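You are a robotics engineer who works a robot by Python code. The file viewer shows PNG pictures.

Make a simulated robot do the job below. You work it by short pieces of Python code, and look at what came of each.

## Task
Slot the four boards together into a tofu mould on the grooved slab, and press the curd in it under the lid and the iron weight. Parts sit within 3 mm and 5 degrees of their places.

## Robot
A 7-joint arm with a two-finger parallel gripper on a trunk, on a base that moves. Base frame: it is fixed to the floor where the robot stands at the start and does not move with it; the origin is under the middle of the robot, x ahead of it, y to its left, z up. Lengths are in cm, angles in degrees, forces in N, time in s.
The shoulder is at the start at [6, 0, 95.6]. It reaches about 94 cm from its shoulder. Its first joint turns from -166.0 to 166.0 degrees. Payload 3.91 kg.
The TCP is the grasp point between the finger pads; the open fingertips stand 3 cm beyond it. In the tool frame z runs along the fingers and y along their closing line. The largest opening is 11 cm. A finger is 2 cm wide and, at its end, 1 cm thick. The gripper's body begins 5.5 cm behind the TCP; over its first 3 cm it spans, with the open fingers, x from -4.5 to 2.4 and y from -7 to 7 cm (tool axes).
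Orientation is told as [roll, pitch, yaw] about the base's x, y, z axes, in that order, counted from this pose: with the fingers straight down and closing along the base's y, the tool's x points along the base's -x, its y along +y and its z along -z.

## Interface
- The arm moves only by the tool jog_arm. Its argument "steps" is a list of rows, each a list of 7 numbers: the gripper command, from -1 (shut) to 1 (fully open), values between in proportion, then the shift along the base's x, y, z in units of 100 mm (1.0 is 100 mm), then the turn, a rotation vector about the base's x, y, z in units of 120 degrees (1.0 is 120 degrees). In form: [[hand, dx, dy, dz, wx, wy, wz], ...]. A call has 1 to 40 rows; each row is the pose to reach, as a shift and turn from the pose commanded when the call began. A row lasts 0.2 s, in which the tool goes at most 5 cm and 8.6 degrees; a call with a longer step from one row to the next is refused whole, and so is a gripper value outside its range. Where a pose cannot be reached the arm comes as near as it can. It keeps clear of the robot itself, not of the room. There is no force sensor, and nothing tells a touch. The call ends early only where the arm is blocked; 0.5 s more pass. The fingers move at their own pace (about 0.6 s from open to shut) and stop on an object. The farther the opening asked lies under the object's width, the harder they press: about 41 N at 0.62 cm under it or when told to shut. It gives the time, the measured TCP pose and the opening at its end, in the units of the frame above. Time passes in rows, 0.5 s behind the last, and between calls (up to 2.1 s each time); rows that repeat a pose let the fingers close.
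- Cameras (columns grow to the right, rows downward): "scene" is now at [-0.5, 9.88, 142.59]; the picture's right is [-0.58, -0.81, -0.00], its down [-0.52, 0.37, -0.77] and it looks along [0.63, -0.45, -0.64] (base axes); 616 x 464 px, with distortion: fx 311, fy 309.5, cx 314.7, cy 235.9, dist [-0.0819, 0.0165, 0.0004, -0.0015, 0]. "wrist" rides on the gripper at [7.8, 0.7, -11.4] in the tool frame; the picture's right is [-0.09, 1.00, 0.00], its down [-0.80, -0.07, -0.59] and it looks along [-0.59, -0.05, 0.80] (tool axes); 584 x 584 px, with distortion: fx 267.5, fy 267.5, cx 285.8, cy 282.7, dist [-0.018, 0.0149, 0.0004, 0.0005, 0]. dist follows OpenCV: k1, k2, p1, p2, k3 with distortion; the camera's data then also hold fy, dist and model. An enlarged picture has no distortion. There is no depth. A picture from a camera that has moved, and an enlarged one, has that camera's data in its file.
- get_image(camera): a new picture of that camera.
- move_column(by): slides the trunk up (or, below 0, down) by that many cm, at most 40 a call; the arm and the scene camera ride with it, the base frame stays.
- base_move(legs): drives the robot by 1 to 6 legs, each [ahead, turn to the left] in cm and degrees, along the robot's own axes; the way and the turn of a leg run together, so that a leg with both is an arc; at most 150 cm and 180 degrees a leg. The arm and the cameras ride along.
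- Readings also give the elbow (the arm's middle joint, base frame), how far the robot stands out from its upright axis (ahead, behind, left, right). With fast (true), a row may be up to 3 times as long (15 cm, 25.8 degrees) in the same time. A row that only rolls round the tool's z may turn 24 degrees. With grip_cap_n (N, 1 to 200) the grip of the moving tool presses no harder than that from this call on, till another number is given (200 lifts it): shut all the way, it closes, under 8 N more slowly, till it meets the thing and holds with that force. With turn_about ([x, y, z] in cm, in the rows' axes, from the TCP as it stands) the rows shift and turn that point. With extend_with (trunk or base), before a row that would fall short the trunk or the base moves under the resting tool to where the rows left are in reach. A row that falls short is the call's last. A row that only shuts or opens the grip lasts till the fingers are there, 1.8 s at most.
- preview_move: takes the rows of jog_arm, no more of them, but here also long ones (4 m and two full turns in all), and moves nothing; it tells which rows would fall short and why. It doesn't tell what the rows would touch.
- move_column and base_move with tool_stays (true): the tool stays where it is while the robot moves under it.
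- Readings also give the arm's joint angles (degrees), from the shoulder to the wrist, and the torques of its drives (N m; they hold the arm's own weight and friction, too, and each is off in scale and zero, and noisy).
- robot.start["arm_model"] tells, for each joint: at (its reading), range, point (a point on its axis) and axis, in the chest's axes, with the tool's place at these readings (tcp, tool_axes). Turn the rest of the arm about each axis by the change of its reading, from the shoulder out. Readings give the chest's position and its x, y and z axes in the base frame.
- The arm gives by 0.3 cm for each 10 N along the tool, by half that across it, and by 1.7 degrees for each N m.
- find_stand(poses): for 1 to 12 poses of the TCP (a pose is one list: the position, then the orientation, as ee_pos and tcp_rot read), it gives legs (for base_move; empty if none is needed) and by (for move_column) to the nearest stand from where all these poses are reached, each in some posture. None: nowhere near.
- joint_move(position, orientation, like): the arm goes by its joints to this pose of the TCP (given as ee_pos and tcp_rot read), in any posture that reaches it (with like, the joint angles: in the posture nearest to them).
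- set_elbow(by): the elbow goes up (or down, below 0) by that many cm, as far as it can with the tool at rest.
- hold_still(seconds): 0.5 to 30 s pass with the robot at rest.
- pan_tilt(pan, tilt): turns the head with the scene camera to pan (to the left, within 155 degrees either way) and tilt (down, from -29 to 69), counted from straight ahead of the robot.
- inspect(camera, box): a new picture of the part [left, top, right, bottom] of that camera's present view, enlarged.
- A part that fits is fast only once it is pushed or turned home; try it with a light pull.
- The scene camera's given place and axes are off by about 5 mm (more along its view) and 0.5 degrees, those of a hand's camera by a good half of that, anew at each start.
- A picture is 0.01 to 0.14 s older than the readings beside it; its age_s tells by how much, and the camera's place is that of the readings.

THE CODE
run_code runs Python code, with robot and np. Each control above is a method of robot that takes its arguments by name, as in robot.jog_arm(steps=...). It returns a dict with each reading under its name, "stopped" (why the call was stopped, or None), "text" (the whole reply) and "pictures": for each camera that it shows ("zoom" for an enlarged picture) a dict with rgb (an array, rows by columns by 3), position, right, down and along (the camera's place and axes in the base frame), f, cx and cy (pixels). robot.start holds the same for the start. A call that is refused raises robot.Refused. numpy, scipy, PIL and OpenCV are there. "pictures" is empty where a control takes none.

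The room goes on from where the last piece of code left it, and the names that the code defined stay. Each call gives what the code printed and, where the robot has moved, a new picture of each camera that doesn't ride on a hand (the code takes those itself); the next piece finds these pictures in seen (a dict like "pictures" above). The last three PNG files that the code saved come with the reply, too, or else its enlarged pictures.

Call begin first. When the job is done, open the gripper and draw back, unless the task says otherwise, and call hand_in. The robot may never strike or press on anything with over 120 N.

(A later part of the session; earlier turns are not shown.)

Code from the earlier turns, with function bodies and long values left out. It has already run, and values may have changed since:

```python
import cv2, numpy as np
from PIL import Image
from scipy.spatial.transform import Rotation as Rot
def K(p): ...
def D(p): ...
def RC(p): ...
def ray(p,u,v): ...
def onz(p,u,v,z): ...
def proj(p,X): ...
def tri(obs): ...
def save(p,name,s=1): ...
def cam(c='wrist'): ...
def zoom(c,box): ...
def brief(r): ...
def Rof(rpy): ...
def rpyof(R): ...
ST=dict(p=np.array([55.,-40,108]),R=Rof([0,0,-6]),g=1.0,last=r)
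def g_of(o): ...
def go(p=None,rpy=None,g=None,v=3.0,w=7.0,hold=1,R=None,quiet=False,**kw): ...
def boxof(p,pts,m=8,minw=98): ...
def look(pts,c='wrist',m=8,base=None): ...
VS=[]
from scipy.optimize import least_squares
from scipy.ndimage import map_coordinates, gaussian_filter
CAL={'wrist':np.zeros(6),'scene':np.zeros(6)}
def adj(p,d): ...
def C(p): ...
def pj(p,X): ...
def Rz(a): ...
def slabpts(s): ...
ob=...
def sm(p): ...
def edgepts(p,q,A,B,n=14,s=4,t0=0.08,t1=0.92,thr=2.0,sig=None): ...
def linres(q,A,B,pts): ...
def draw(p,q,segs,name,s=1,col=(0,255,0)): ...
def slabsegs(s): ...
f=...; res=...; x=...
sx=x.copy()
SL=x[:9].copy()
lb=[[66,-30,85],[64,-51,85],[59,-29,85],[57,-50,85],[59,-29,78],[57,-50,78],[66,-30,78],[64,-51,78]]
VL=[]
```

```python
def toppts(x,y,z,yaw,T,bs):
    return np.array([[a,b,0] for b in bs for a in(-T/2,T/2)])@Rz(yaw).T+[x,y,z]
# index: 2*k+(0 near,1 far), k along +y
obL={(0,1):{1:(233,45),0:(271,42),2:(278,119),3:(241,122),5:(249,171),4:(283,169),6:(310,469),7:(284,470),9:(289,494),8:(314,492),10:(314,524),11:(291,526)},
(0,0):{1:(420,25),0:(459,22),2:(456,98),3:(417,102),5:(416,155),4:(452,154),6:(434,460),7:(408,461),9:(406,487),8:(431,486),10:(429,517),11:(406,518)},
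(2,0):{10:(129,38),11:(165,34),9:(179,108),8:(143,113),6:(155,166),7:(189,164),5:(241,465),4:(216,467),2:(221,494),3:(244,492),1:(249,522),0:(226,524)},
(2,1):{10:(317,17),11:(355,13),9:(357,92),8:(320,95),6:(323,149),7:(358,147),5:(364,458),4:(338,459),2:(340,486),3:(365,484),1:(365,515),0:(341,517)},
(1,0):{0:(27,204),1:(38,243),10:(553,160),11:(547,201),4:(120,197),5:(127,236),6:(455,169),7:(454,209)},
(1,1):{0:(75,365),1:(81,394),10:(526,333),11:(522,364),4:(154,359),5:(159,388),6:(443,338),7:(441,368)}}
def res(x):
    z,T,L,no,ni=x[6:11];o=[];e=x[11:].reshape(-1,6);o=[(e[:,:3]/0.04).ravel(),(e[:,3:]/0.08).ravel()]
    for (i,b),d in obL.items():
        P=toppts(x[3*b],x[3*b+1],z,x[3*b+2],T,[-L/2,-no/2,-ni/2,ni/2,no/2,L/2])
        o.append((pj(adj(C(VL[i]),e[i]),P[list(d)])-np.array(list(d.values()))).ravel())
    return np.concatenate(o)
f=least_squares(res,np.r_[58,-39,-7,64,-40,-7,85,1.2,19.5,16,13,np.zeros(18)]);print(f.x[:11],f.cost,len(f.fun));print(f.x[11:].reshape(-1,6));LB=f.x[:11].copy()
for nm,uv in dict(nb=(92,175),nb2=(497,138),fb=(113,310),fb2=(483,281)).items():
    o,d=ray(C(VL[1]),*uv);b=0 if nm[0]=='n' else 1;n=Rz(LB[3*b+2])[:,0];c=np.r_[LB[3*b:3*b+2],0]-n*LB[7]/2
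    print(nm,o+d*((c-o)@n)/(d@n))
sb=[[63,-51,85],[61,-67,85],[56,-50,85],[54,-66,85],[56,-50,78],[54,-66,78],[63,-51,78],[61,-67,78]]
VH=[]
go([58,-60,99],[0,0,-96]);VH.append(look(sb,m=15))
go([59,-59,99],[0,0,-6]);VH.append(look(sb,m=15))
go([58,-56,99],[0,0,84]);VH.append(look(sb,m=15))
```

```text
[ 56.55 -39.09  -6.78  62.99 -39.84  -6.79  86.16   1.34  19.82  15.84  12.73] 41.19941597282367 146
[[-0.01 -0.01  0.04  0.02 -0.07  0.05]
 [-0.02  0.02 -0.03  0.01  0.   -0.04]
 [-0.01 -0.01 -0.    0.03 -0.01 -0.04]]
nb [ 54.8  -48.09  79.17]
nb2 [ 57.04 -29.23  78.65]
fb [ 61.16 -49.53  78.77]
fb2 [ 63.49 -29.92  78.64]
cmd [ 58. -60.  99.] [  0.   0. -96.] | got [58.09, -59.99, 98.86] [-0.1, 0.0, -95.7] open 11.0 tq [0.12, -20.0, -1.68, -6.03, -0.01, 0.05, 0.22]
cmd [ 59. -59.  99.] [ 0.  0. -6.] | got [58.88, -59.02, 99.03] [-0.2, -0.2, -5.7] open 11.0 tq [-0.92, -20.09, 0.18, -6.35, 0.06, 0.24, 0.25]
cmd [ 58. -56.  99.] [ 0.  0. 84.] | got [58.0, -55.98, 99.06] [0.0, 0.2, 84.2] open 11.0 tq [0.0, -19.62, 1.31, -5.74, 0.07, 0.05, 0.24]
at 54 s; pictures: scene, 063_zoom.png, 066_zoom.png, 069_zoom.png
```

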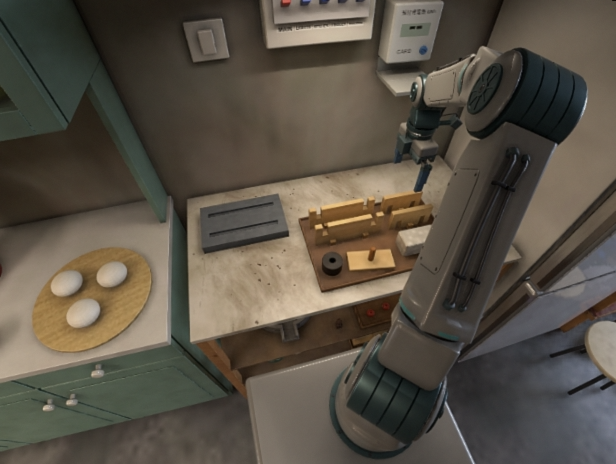

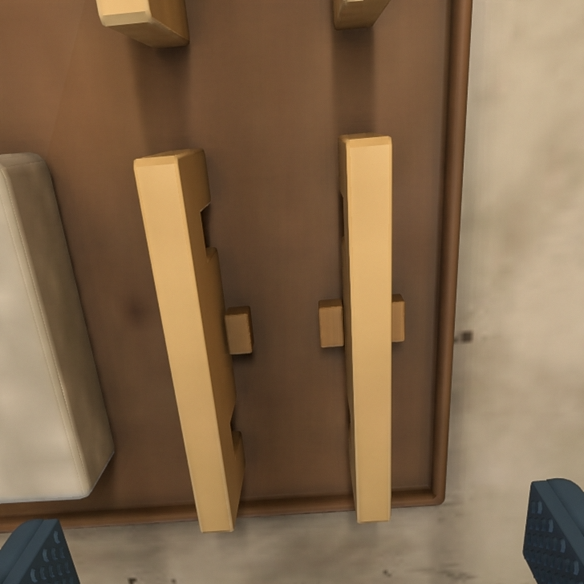

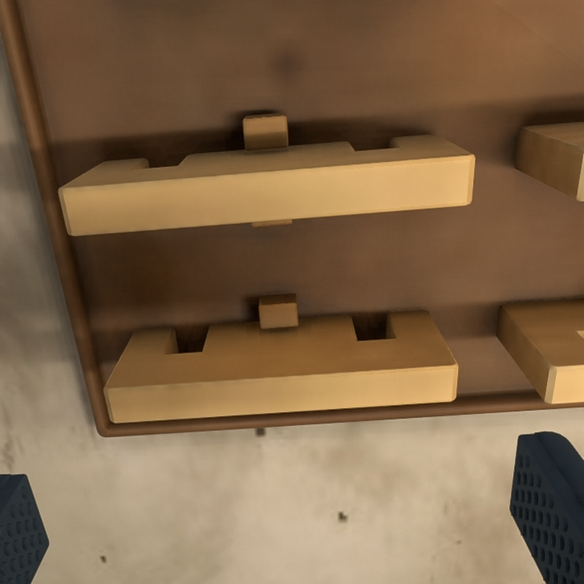

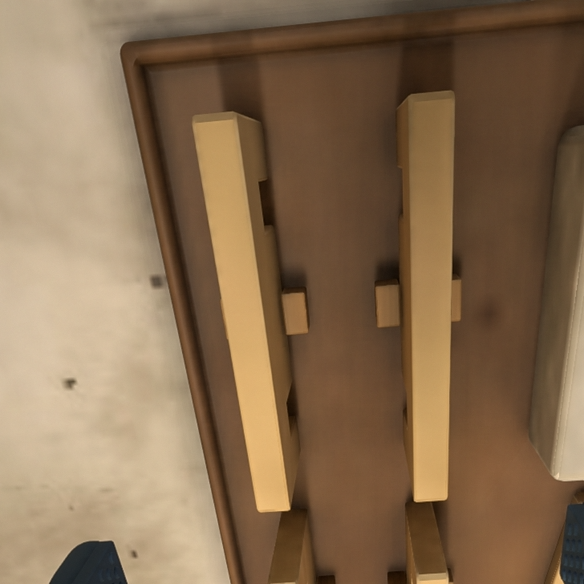

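```python
obS={(0,0):{2:(134,159),3:(177,154),1:(233,530),0:(201,532)},(0,1):{2:(346,139),3:(392,137),1:(390,520),0:(358,521)},
(1,0):{0:(59,189),1:(70,236),2:(475,155),3:(472,204)},(1,1):{0:(105,387),1:(111,422),2:(458,365),3:(456,400)},
(2,0):{1:(410,95),0:(455,91),2:(448,500),3:(414,501)},(2,1):{1:(192,116),0:(236,113),2:(290,511),3:(257,512)}}
def res(x):
    z,T,L=x[6:9];e=x[9:].reshape(-1,6);o=[(e[:,:3]/0.04).ravel(),(e[:,3:]/0.08).ravel()]
    for (i,b),d in obS.items():
        P=toppts(x[3*b],x[3*b+1],z,x[3*b+2],T,[-L/2,L/2])
        o.append((pj(adj(C(VH[i]),e[i]),P[list(d)])-np.array(list(d.values()))).ravel())
    return np.concatenate(o)
f=least_squares(res,np.r_[55,-58,-7,61,-59,-7,85,1.2,14,np.zeros(18)]);print(f.x[:9],f.cost,len(f.fun));SB=f.x[:9].copy()
def onplane(p,u,v,c,n):
    o,d=ray(p,u,v);return o+d*((np.array(c)-o)@n)/(d@n)
c=np.r_[SB[3:5],0];Rb=Rz(SB[5])
for uv in [(134,330),(174,327),(177,353),(202,352),(210,325),(351,315),(358,341),(386,339),(388,313),(427,311)]:
    print(uv,(onplane(C(VH[1]),*uv,c-Rb[:,0]*SB[7]/2,Rb[:,0])-c)@Rb)
ot=[[52,-26,79],[42,-30,79],[42,-65,79],[52,-66,83],[42,-65,84],[42,-30,84]]
VO=[]
cu=[[52,-49,79],[43,-49,84],[42,-65,84],[52,-66,79]]; li=[[54,-26,79],[42,-26,84],[42,-49,84],[54,-49,79]]
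go([48,-53,99],[0,0,84]);VO.append(look(cu,m=15))
go([48,-35,99],[0,0,84]);VO.append(look(li,m=15))
```

```text
[ 54.31 -58.44  -6.81  60.77 -59.21  -6.84  85.22   1.34  12.93] 14.600063241942557 66
(134, 330) [-0.67 -6.49 78.62]
(174, 327) [-0.67 -4.71 78.59]
(177, 353) [-0.67 -4.14 82.08]
(202, 352) [-0.67 -3.11 82.17]
(210, 325) [-0.67 -3.1  78.66]
(351, 315) [-0.67  3.1  78.63]
(358, 341) [-0.67  3.12 82.11]
(386, 339) [-0.67  4.23 82.1 ]
(388, 313) [-0.67  4.7  78.71]
(427, 311) [-0.67  6.36 78.81]
cmd [ 48. -53.  99.] [ 0.  0. 84.] | got [47.98, -52.98, 98.95] [-0.1, 0.2, 84.0] open 11.0 tq [-0.62, -14.3, 0.75, -5.61, -0.01, 0.25, 0.24]
cmd [ 48. -35.  99.] [ 0.  0. 84.] | got [47.97, -34.79, 98.77] [-0.1, 0.3, 84.0] open 11.0 tq [-0.04, -10.0, 0.64, -5.07, 0.14, 0.26, 0.19]
at 57 s; pictures: scene, 073_zoom.png, 076_zoom.png
```

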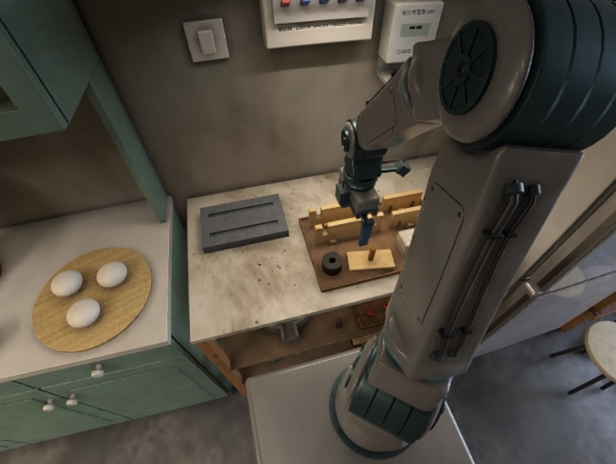

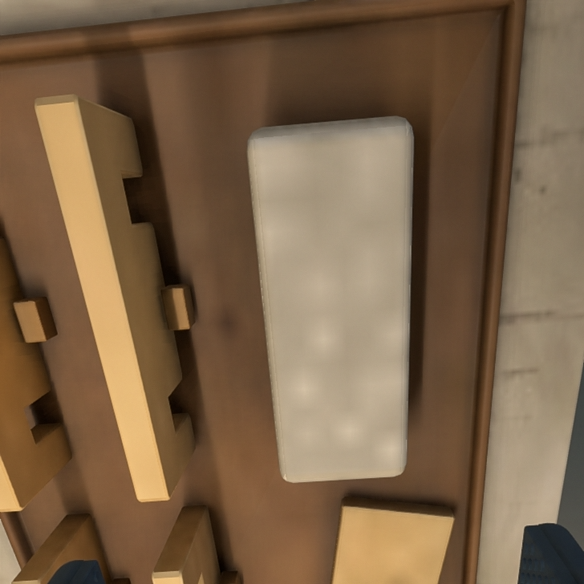

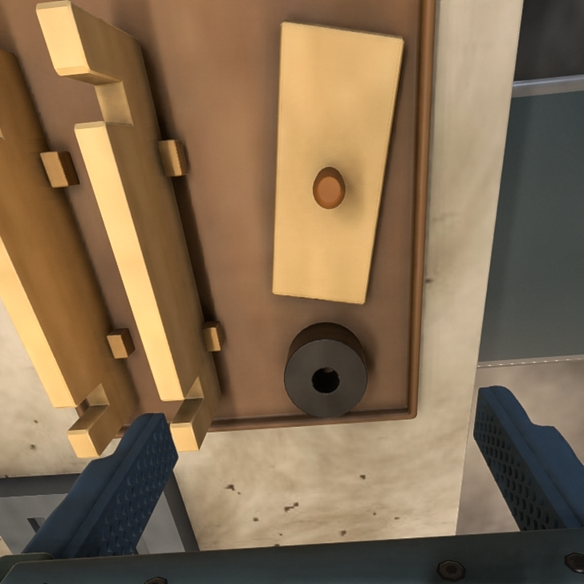

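```python
go([48,-39,99],[0,0,-96]);VO.append(look(li,m=15))
go([48,-58,99],[0,0,-96]);VO.append(look(cu,m=15))
```

```text
cmd [ 48. -39.  99.] [  0.   0. -96.] | got [47.97, -37.94, 98.99] [0.0, 0.0, -139.0] open 11.0 tq [-0.5, -16.55, 4.93, -1.41, 0.08, 0.02, 0.25]
cmd [ 48. -58.  99.] [  0.   0. -96.] | got [48.01, -38.02, 98.87] [0.0, 0.0, -138.9] open 11.0 tq [-0.16, -16.16, 5.06, -1.66, 0.09, 0.1, 0.2]
at 63 s; pictures: scene, 080_zoom.png, 083_zoom.png
```

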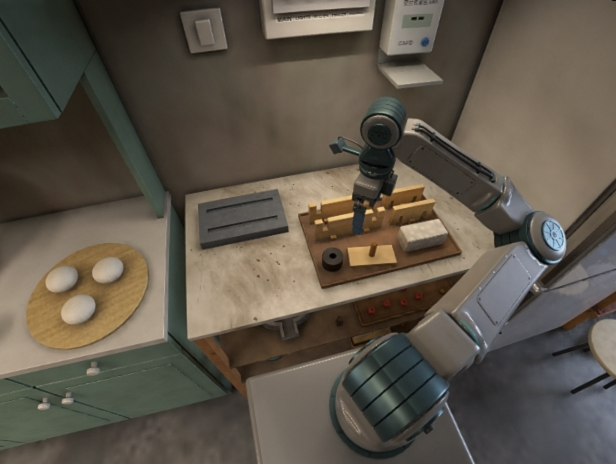

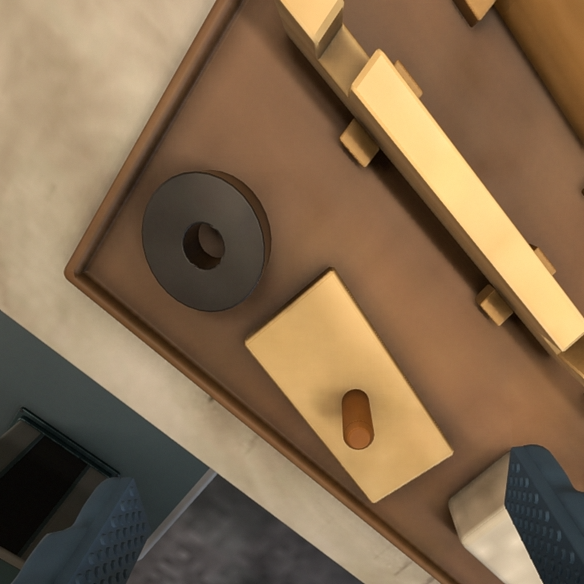

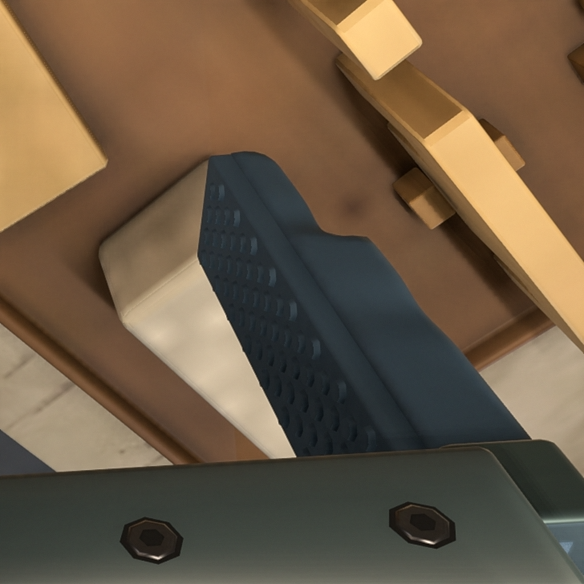

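```python
print(ST['last']['text'])
_go=go
def go(*a,**k):
    r=_go(*a,**k)
    e=np.linalg.norm(np.array(r['ee_pos'])-ST['p']);ang=np.degrees(Rot.from_matrix(Rof(r['tcp_rot'])@ST['R'].T).magnitude())
    if e>1.5 or ang>4:
        print('SHORT',r['text']);ST.update(p=np.array(r['ee_pos']),R=Rof(r['tcp_rot']));raise RuntimeError('short')
    return r
r=robot.hold_still(seconds=0.5);ST.update(p=np.array(r['ee_pos']),R=Rof(r['tcp_rot']),last=r)
go([50,-38,103],[0,0,160]);r=go([52,-38,103],[0,0,60]);print(r['text'])
```

```text
time_s: 62.7
ee_pos: [48.01, -38.02, 98.87]
tcp_rot: [0.0, 0.0, -138.9]
opening: 11.0
joint angles: [70.6, 91.8, 118.1, 122.9, -75.4, 114.4, -172.8]
joint torques: [-0.16, -16.16, 5.06, -1.66, 0.09, 0.1, 0.2]
elbow: [24.56, -58.88, 104.23]
out of reach, approached as far as the arm can: row 1 (row 1: joint 6, 7 at its end (1 is at the shoulder); short by 2.7 cm and 0.0 degrees)
joints allow a turn about the tool's z of: [360.0, 0.0]
trunk travel left (down, up): [-48.1, 12.9]
robot x, y, heading: [6.87, -22.18, -6.4]
stands out: [51.1, 25.1, 25.8, 42.6]
chest position: [6.74, -22.09, 103.46]
chest axes: [[0.9934, -0.1148, 0.0], [0.1148, 0.9934, 0.0002], [-0.0001, -0.0001, 1.0]]
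head pan, tilt: [-15.0, 51.9]
cmd [ 50. -38. 103.] [  0.   0. 160.] | got [49.92, -37.85, 103.13] [0.0, 0.1, 159.8] open 11.0 tq [0.1, -14.34, 5.22, -3.03, 0.06, 0.06, 0.19]
cmd [ 52. -38. 103.] [ 0.  0. 60.] | got [51.83, -38.0, 103.07] [0.1, -0.1, 59.9] open 11.0 tq [0.05, -12.01, 4.51, -4.22, 0.0, 0.1, 0.19]
time_s: 69.1
ee_pos: [51.83, -38.0, 103.07]
tcp_rot: [0.1, -0.1, 59.9]
opening: 11.0
joint angles: [77.5, 48.4, 93.4, 113.1, -49.7, 77.2, -34.3]
joint torques: [0.05, -12.01, 4.51, -4.22, 0.0, 0.1, 0.19]
elbow: [19.14, -50.5, 129.14]
joints allow a turn about the tool's z of: [240.0, -150.0]
trunk travel left (down, up): [-48.1, 12.9]
robot x, y, heading: [6.87, -22.18, -6.4]
stands out: [53.5, 25.1, 25.8, 35.3]
chest position: [6.7, -22.04, 103.45]
chest axes: [[0.9934, -0.1148, 0.0001], [0.1148, 0.9934, 0.0001], [-0.0001, -0.0001, 1.0]]
head pan, tilt: [-15.0, 51.9]
at 69 s; pictures: scene
```

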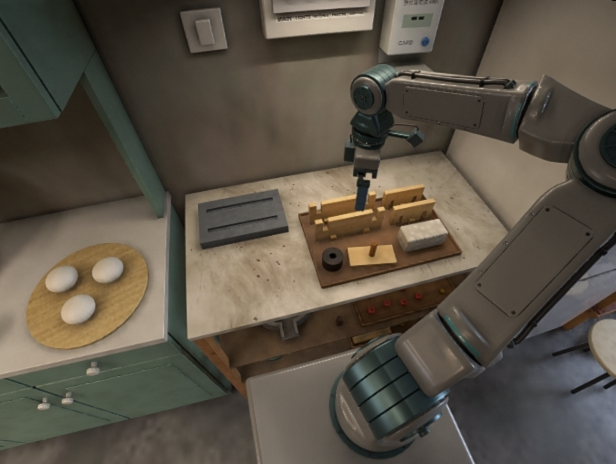

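```python
VO=VO[:3]
go([52,-36,97],[0,0,-6]);VO.append(look(li,m=15))
go([51,-56,98],[0,0,-6]);VO.append(look(cu,m=15))
go([49,-56,98],[0,0,-96]);VO.append(look(cu,m=15))
```

```text
cmd [ 52. -36.  97.] [ 0.  0. -6.] | got [51.87, -35.73, 97.08] [0.0, -0.1, -6.1] open 11.0 tq [0.3, -11.52, 3.2, -4.55, -0.01, 0.07, 0.2]
cmd [ 51. -56.  98.] [ 0.  0. -6.] | got [50.92, -55.63, 98.06] [-0.1, -0.2, -5.9] open 11.0 tq [-0.47, -16.18, 3.94, -4.44, -0.01, 0.07, 0.25]
cmd [ 49. -56.  98.] [  0.   0. -96.] | got [48.82, -55.87, 98.13] [0.1, 0.1, -95.9] open 11.0 tq [-0.42, -15.31, 2.29, -5.18, 0.12, 0.05, 0.22]
at 76 s; pictures: scene, 091_zoom.png, 094_zoom.png, 097_zoom.png
```

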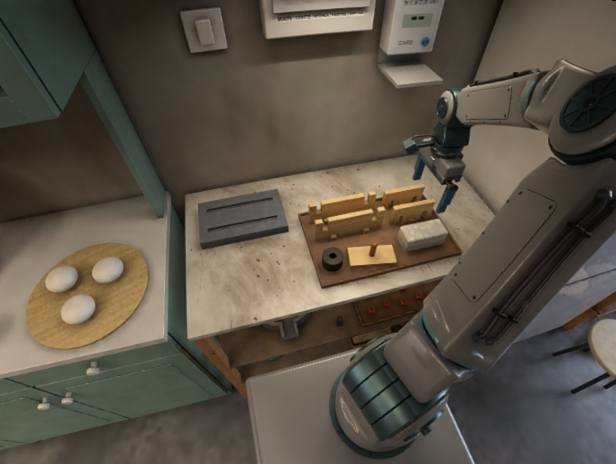

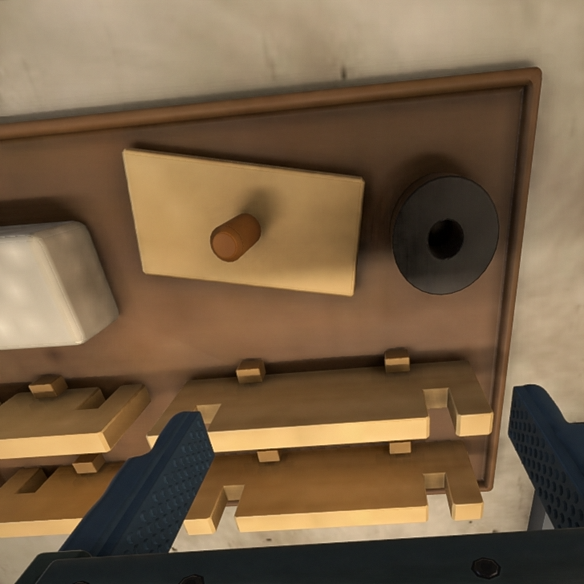

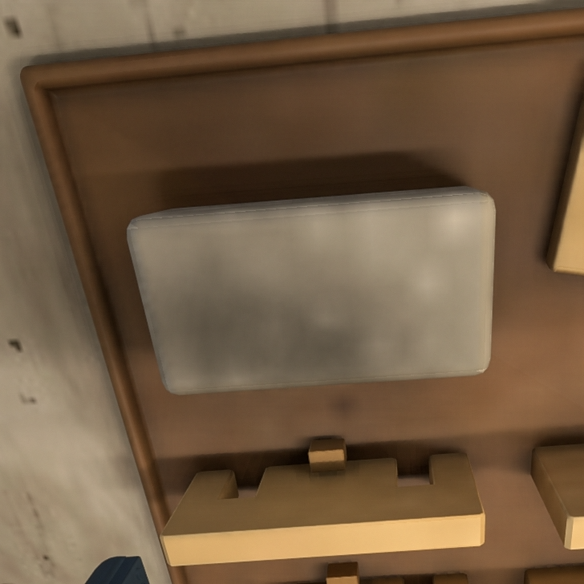

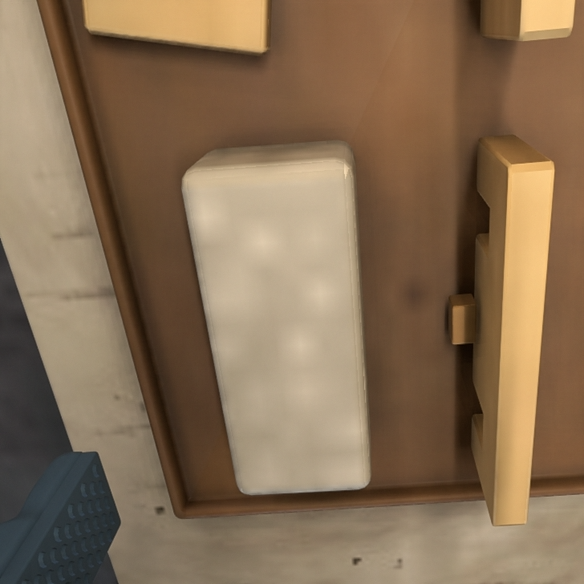

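```python
Q=[C(p) for p in VO]
lidc=[tri([(Q[1],403,38),(Q[2],375,503),(Q[3],122,150)]),tri([(Q[1],365,303),(Q[2],245,344),(Q[3],365,179)]),tri([(Q[1],272,293),(Q[2],331,268),(Q[3],353,295)]),tri([(Q[1],281,22),(Q[2],453,453),(Q[3],143,272)])]
for c in lidc:print(c)
Lc=np.array([c[0] for c in lidc]);print('lid',Lc.mean(0),[np.linalg.norm(Lc[i]-Lc[i-1]) for i in range(4)],np.degrees(np.arctan2(*((Lc[1]+Lc[2]-Lc[0]-Lc[3])[1::-1])))-90)
print('peg top',tri([(Q[1],328,192),(Q[2],358,433),(Q[3],227,246)]))
wt=tri([(Q[1],325,380),(Q[2],203,246),(Q[3],445,239)]);print('weight top',wt)
for q,pp in [(Q[3],[(392,235),(498,235),(445,176),(443,294),(428,239),(463,239)]),(Q[2],[(142,232),(265,245),(200,171),(212,311),(182,246),(224,246)])]:
    print([round(float(np.linalg.norm(onz(q,u,v,wt[0][2])-wt[0])),2) for u,v in pp])
cc=[tri([(Q[0],411,122),(Q[4],128,224),(Q[5],240,494)]),tri([(Q[0],405,476),(Q[4],495,196),(Q[5],182,181)]),tri([(Q[0],282,482),(Q[4],489,373),(Q[5],350,169)]),tri([(Q[0],248,138),(Q[4],168,394),(Q[5],368,489)])]
for c in cc:print(c)
Cc=np.array([c[0] for c in cc]);print('curd',Cc.mean(0),[np.linalg.norm(Cc[i]-Cc[i-1]) for i in range(4)],np.degrees(np.arctan2(*((Cc[1]+Cc[2]-Cc[0]-Cc[3])[1::-1])))-90)
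# groove depth
q=C(VS[0]);P=slabpts(SL);n=Rz(SL[3])[:,0]
print(onplane(q,290,259,P[7],n),onplane(q,290,264,P[7],n),onplane(q,300,400,P[11],n),onplane(q,300,406,P[11],n))
save(VS[0]['rgb'][340:440,100:300],'a.png',4)
```

```text
(array([ 41.79, -46.16,  80.13]), [0.14, 0.12, 0.15])
(array([ 45.37, -34.33,  80.17]), [0.16, 0.18, 0.27])
(array([ 50.99, -36.03,  80.09]), [0.11, 0.06, 0.16])
(array([ 47.34, -47.77,  80.27]), [0.1, 0.04, 0.12])
lid [ 46.37 -41.07  80.17] [np.float64(5.780335046345277), np.float64(12.357561652278326), np.float64(5.880815237885268), np.float64(12.29130248485545)] -17.054899541140898
peg top (array([ 46.45, -41.  ,  84.94]), [0.15, 0.04, 0.14])
weight top (array([ 48.61, -30.66,  82.5 ]), [0.11, 0.08, 0.17])
[2.58, 2.86, 2.62, 2.81, 0.72, 1.09]
[2.6, 2.83, 2.68, 2.76, 0.88, 1.0]
(array([ 42.79, -62.34,  83.79]), [0.05, 0.14, 0.1])
(array([ 44.32, -50.68,  84.12]), [0.06, 0.22, 0.17])
(array([ 49.61, -51.37,  83.99]), [0.09, 0.26, 0.17])
(array([ 48.07, -62.97,  84.02]), [0.06, 0.15, 0.11])
curd [ 46.19 -56.84  83.98] [np.float64(5.323739228038928), np.float64(11.765236489140243), np.float64(5.333562875772601), np.float64(11.710721010610584)] -7.526628489990813
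[ 70.03 -11.25  79.86] [ 70.03 -11.25  80.94] [ 77.69 -12.08  80.36] [ 77.69 -12.09  81.15]
at 76 s; pictures: a.png
```

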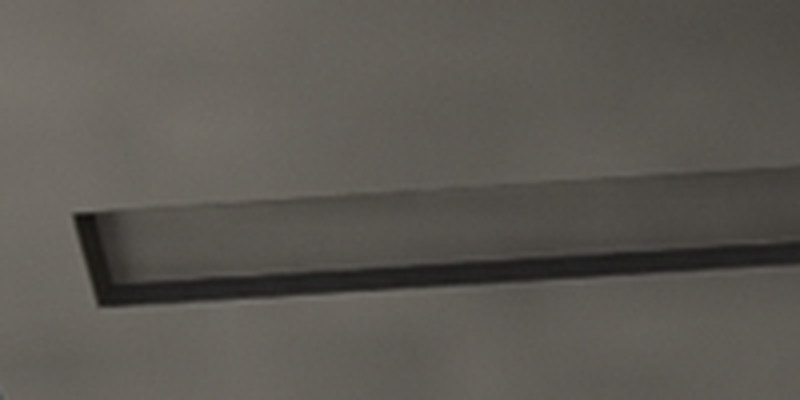

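```python
def boardsegs(T,L,H,no,ni,nd,up):
    # board frame: a across, b along, z up, origin at top centre
    S=[];t=T/2
    for a in(-t,t):
        if up:
            for b0,b1 in[(-L/2,-no/2),(-ni/2,ni/2),(no/2,L/2)]:S.append(((a,b0,0),(a,b1,0)))
            S.append(((a,-L/2,-H),(a,L/2,-H)))
            for b in(-no/2,-ni/2,ni/2,no/2):S.append(((a,b,0),(a,b,-nd)))
        else:
            for b0,b1 in[(-L/2,-no/2),(-ni/2,ni/2),(no/2,L/2)]:S.append(((a,b0,-H),(a,b1,-H)))
            S.append(((a,-L/2,0),(a,L/2,0)))
            for b in(-no/2,-ni/2,ni/2,no/2):S.append(((a,b,-H),(a,b,-H+nd)))
        for b in(-L/2,L/2):S.append(((a,b,0),(a,b,-H)))
    for b in([-L/2,-no/2,-ni/2,ni/2,no/2,L/2] if up else [-L/2,L/2]):S.append(((-t,b,0),(t,b,0)))
    return np.array(S,float)
LONG=boardsegs(1.35,19.82,7.55,15.84,12.73,3.3,True);SHORT=boardsegs(1.35,12.93,6.6,9.28,6.16,3.5,False)
def place(S,p,R): return S@R.T+np.array(p)
zs=look(slabpts(SL),'scene');zb=look([[57,-28,78],[64,-28,87],[60,-66,86],[53,-66,78]],'scene')
x=np.zeros(6)
def vis_long(b): return place(LONG[[0,1,2,3,4,5,6,7,8,9,10,11,12]],[LB[3*b],LB[3*b+1],LB[6]],Rz(LB[3*b+2]))
for it,s in enumerate([14,6,3,2.5]):
    M=[(zs,A,B,edgepts(zs,adj(zs,x),A,B,s=s,n=12 if np.linalg.norm(A-B)>3 else 3,t0=.2,t1=.8)) for A,B in slabsegs(SL)[:4 if it<2 else 12]]
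    if it>1: M+=[(zb,A,B,edgepts(zb,adj(zb,x),A,B,s=s,n=5,t0=.2,t1=.8)) for b in(0,1) for A,B in vis_long(b)[[8,10,11,12]]]
    def res(x):
        o=[x[:3]/.5,x[3:]/.5]
        for p,A,B,pts in M:
            if len(pts): r=linres(adj(p,x),A,B,pts);o.append(np.sign(r)*np.sqrt(np.log1p(r*r)))
        return np.concatenate(o)
    f=least_squares(res,x);x=f.x;print(x,f.cost,len(f.fun))
CAL['scene']=x
draw(zs,C(zs),slabsegs(SL),'a.png');draw(zb,C(zb),list(vis_long(0))+list(vis_long(1)),'b.png',s=1.5)
def meas(r=None):
    r=r or ST['last'];return np.array(r['ee_pos']),Rof(r['tcp_rot'])
def fine(p,R,tol=0.04,atol=0.12,n=4,v=2.0,axes=(1,1,1),gain=0.8):
    p=np.array(p,float);go(p+ST.get('op',0),R=ST.get('oR',np.eye(3))@R,v=v,hold=3,quiet=True)
    for i in range(n+1):
        mp,mR=meas();e=(p-mp)*axes;er=Rot.from_matrix(R@mR.T).as_rotvec(degrees=True)
        if i==n or (np.abs(e).max()<tol and np.abs(er).max()<atol):break
        go(ST['p']+gain*e,R=Rot.from_rotvec(gain*er,degrees=True).as_matrix()@ST['R'],hold=2,quiet=True)
    print('fine',i,'err',p-mp,er,'cmd-off',ST['p']-p,'open',ST['last']['opening'],'tq',ST['last']['joint torques'])
    return ST['last']
go([LB[3],LB[4],97],[0,0,LB[5]-90],g=g_of(4.0))
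fine([LB[3],LB[4],91],Rof([0,0,LB[5]-90]))
w=look(vis_long(1).reshape(-1,3));draw(w,C(w),place(LONG,[LB[3],LB[4],LB[6]],Rz(LB[5])),'c.png',s=1.5)
```

```text
[-0.19 -0.06  0.32  0.06  0.23  0.21] 3.1482641437564878 54
[-0.13 -0.04  0.36  0.07  0.19  0.2 ] 1.7443686553626583 54
[-0.03  0.24  0.48  0.19  0.1   0.47] 13.9885858147313 145
[-0.07  0.24  0.46  0.19  0.13  0.48] 15.279753179715689 146
cmd [ 62.99 -39.84  97.  ] [  0.     0.   -96.79] | got [62.8, -39.86, 97.24] [-0.1, -0.1, -96.7] open 4.03 tq [-0.07, -17.62, 3.02, -5.11, 0.15, 0.06, 0.18]
fine 4 err [ 0.03  0.08 -0.21] [ 0.19 -0.12 -0.19] cmd-off [ 0.02 -0.06  0.02] open 4.03 tq [-0.25, -18.34, 2.9, -4.82, 0.09, 0.17, 0.23]
at 83 s; pictures: scene, a.png, b.png, c.png
```

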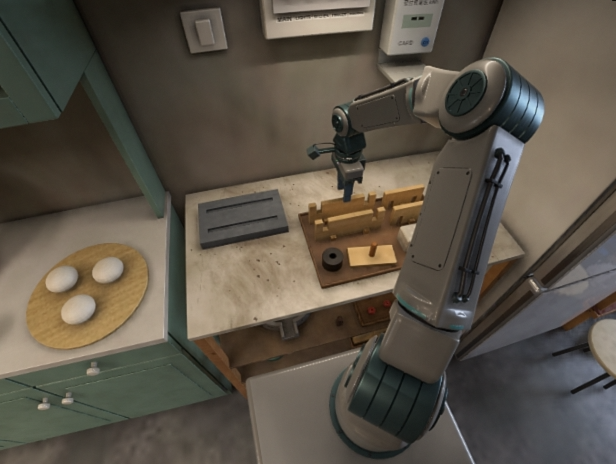

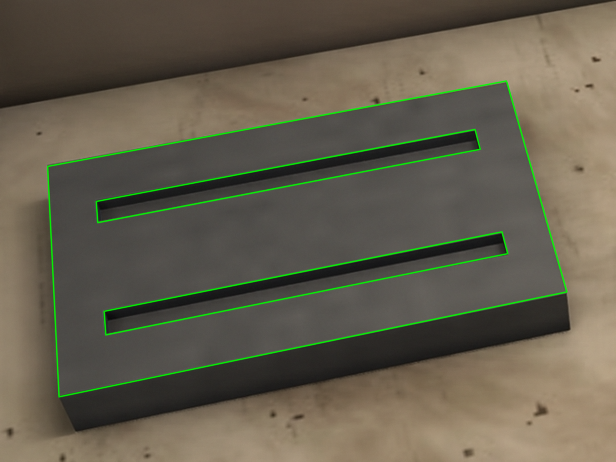

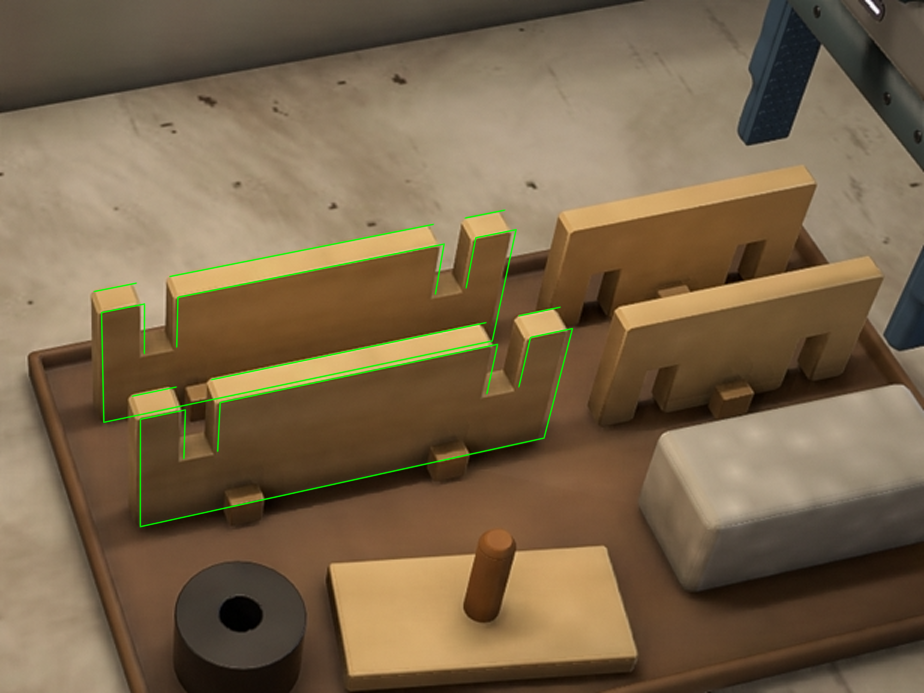

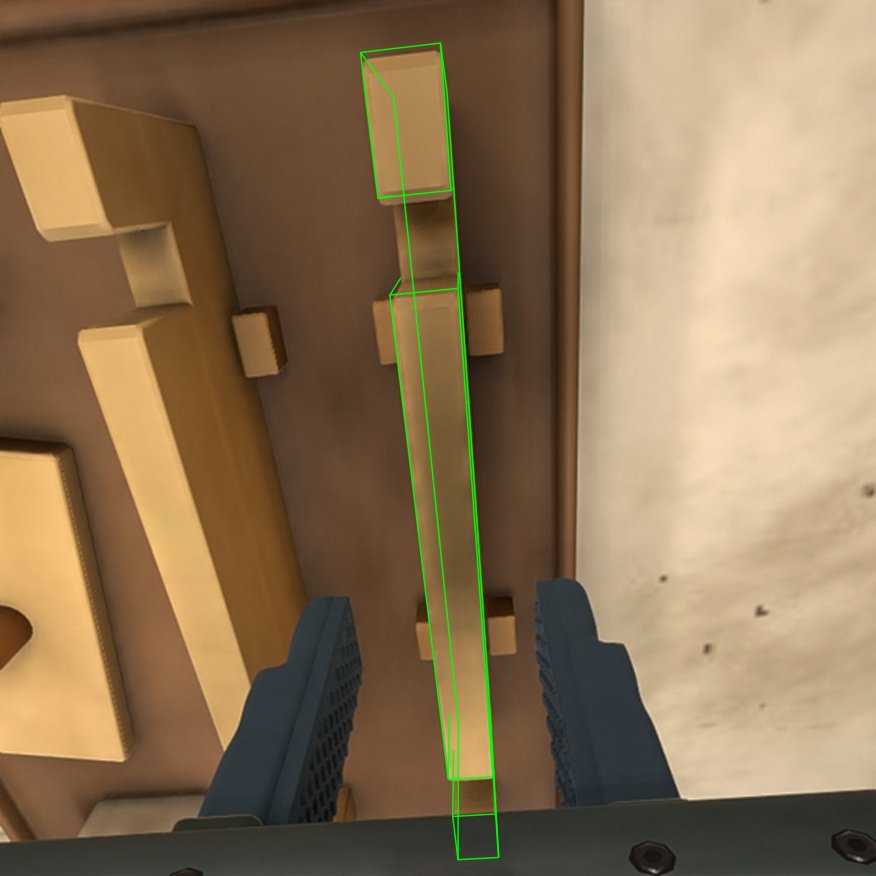

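```python
Rg=Rof([0,0,LB[5]-90]);pg=np.array([LB[3],LB[4]-0.03,85.3])
go(pg+[0,0,2],R=Rg,v=1.5);r=go(pg,R=Rg,v=1,hold=3)
r=go(g=-1,hold=4,grip_cap_n=15)
r=go(g=-1,hold=3,grip_cap_n=45)
w=look(vis_long(1).reshape(-1,3)[:16]);draw(w,C(w),place(LONG,[LB[3],LB[4],LB[6]],Rz(LB[5])),'c.png',s=1.5);save(w,'d.png')
```

```text
cmd [ 62.99 -39.87  87.3 ] [  0.     0.   -96.79] | got [63.01, -39.76, 87.34] [-0.1, -0.2, -96.6] open 4.03 tq [-0.03, -19.17, 3.01, -4.48, 0.12, 0.05, 0.21]
cmd [ 62.99 -39.87  85.3 ] [  0.     0.   -96.79] | got [62.89, -39.75, 85.53] [-0.1, -0.2, -96.6] open 4.03 tq [-0.14, -19.23, 2.88, -4.38, 0.12, 0.18, 0.22]
cmd [ 62.99 -39.87  85.3 ] [  0.     0.   -96.79] | got [63.01, -39.68, 85.33] [0.3, -0.1, -96.6] open 1.39 tq [-0.08, -18.66, 2.62, -3.59, 0.3, 0.87, 0.24]
cmd [ 62.99 -39.87  85.3 ] [  0.     0.   -96.79] | got [63.01, -39.7, 85.34] [0.3, -0.1, -96.6] open 1.38 tq [0.54, -18.64, 2.28, -3.63, 0.19, 1.12, 0.2]
at 89 s; pictures: scene, c.png, d.png
```

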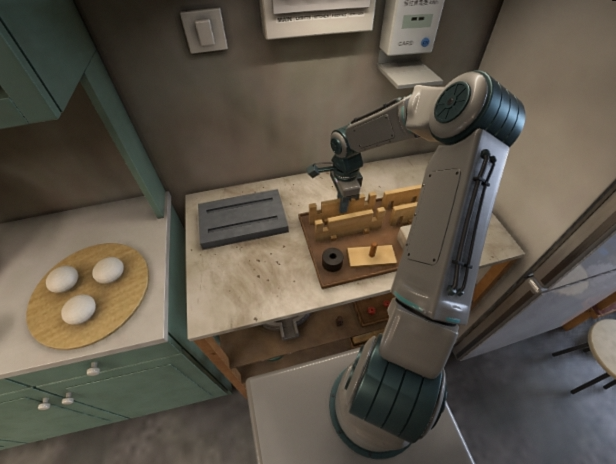

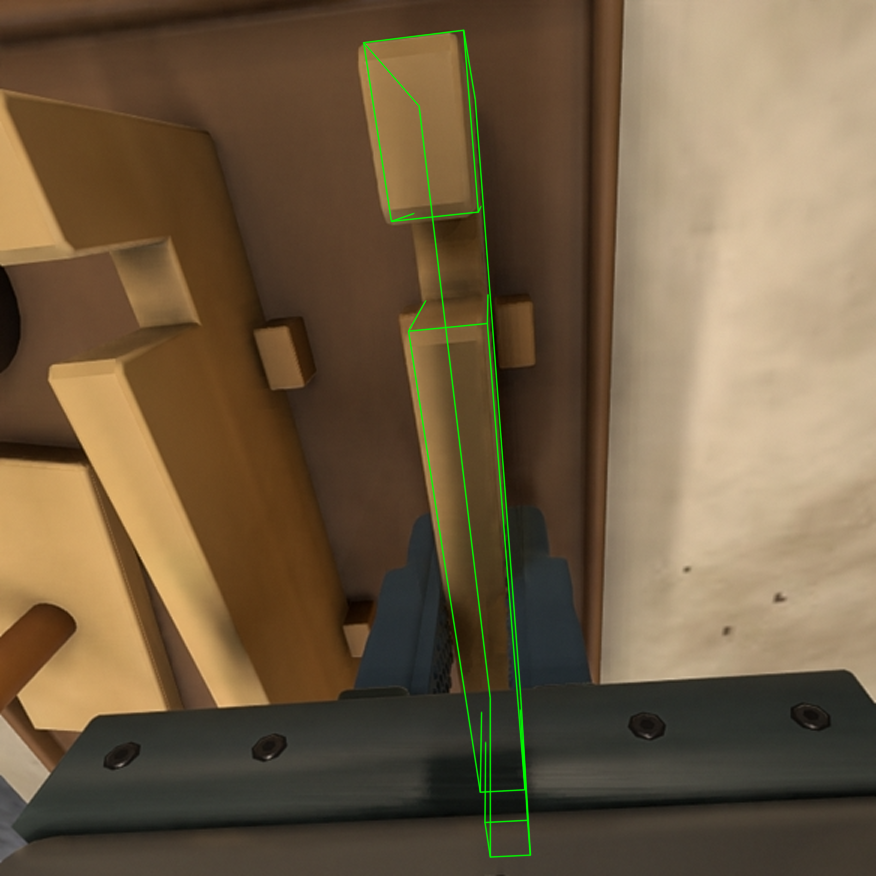

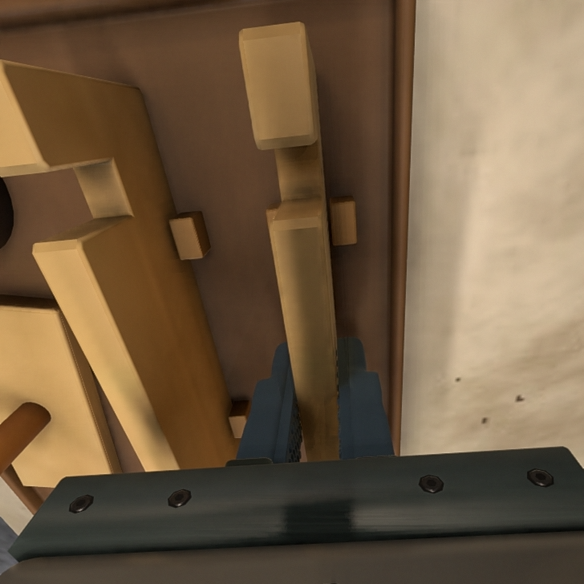

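```python
go(pg+[0,0,2.5],R=Rg,v=0.6);go(pg+[0,0,13],R=Rg,v=2)
Rs=Rz(SL[3]);Sc=SL[:3].copy()
def sp(a,b,z): return Sc+Rs@np.array([a,b,z])   # slab frame -> base
Rt=Rof([0,0,SL[3]-90])
go(sp(SL[6]/2,0,17),R=Rt,v=2.5)
r=go(sp(SL[6]/2,0,6.7+2.0),R=Rt,v=1.5,hold=4)
w=cam();save(w,'w.png',1.5)
z1=look(np.r_[slabpts(SL),slabpts(SL)+[0,0,9]],'scene')
```

```text
cmd [ 62.99 -39.87  87.8 ] [  0.     0.   -96.79] | got [62.87, -39.81, 87.88] [-0.2, 0.1, -96.7] open 1.38 tq [-0.18, -18.95, 3.14, -5.03, 0.13, 0.21, 0.2]
cmd [ 62.99 -39.87  98.3 ] [  0.     0.   -96.79] | got [62.74, -39.73, 98.49] [-0.1, 0.1, -96.7] open 1.38 tq [-0.33, -17.49, 2.94, -5.75, 0.17, 0.27, 0.19]
cmd [ 76.87 -12.38  98.05] [  0.     0.   -96.85] | got [76.65, -12.39, 98.19] [0.1, -0.2, -96.8] open 1.38 tq [-0.06, -23.74, 3.22, -5.41, 0.19, -0.01, 0.2]
cmd [ 76.87 -12.38  89.75] [  0.     0.   -96.85] | got [76.74, -12.29, 89.84] [0.1, -0.2, -96.7] open 1.38 tq [-0.29, -24.23, 3.14, -5.42, 0.1, 0.15, 0.22]
at 97 s; pictures: scene, w.png
```

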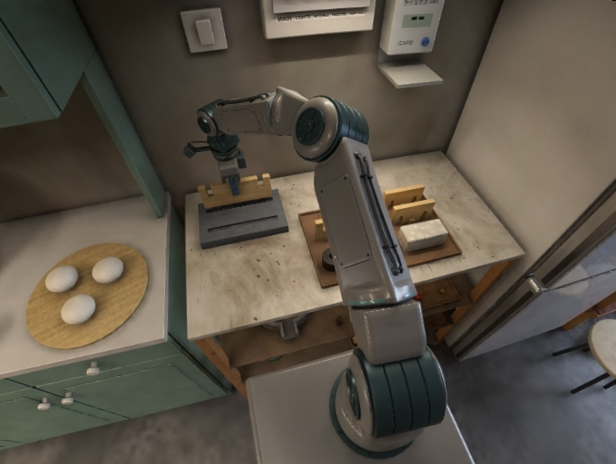

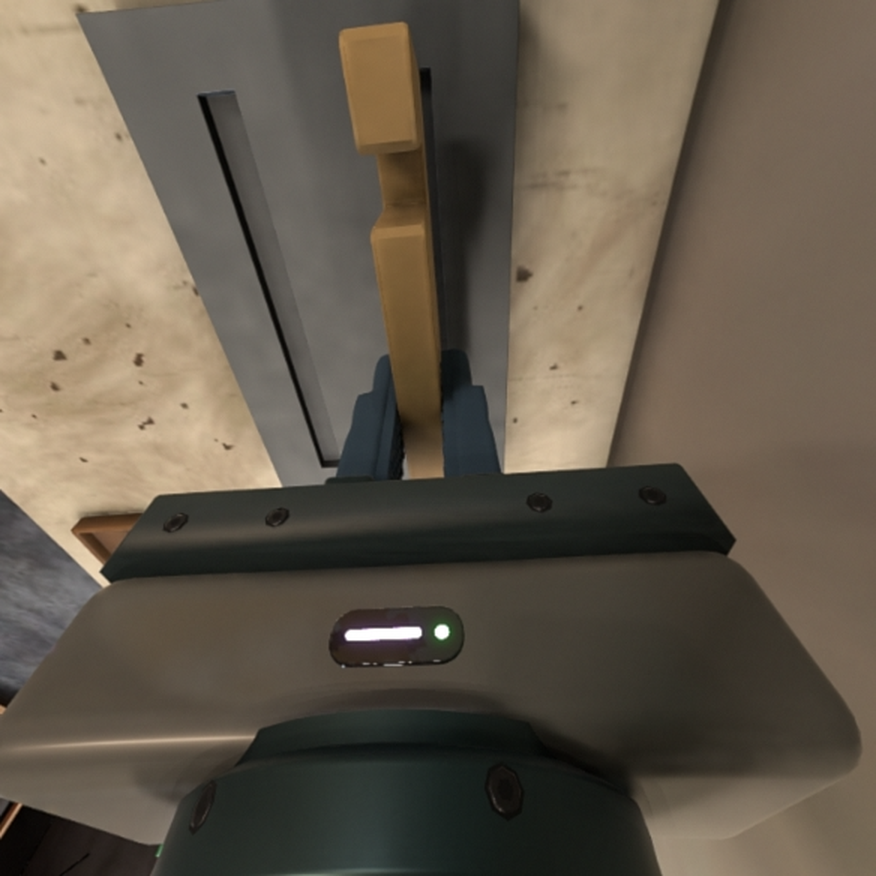

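```python
def wz(box):
    z=zoom('wrist',box);z['c']='wrist';z['tcp']=(ST['last']['ee_pos'],ST['last']['tcp_rot']);return z
def sz(pts,m=4):
    return look(pts,'scene',m=m)
w1=wz([40,0,370,330]);w2=wz([190,0,350,160])
save(z1,'a.png',1.6);save(w1,'b.png',1.5);save(w2,'c.png',1.5)
```

```text
at 97 s; pictures: a.png, b.png, c.png
```

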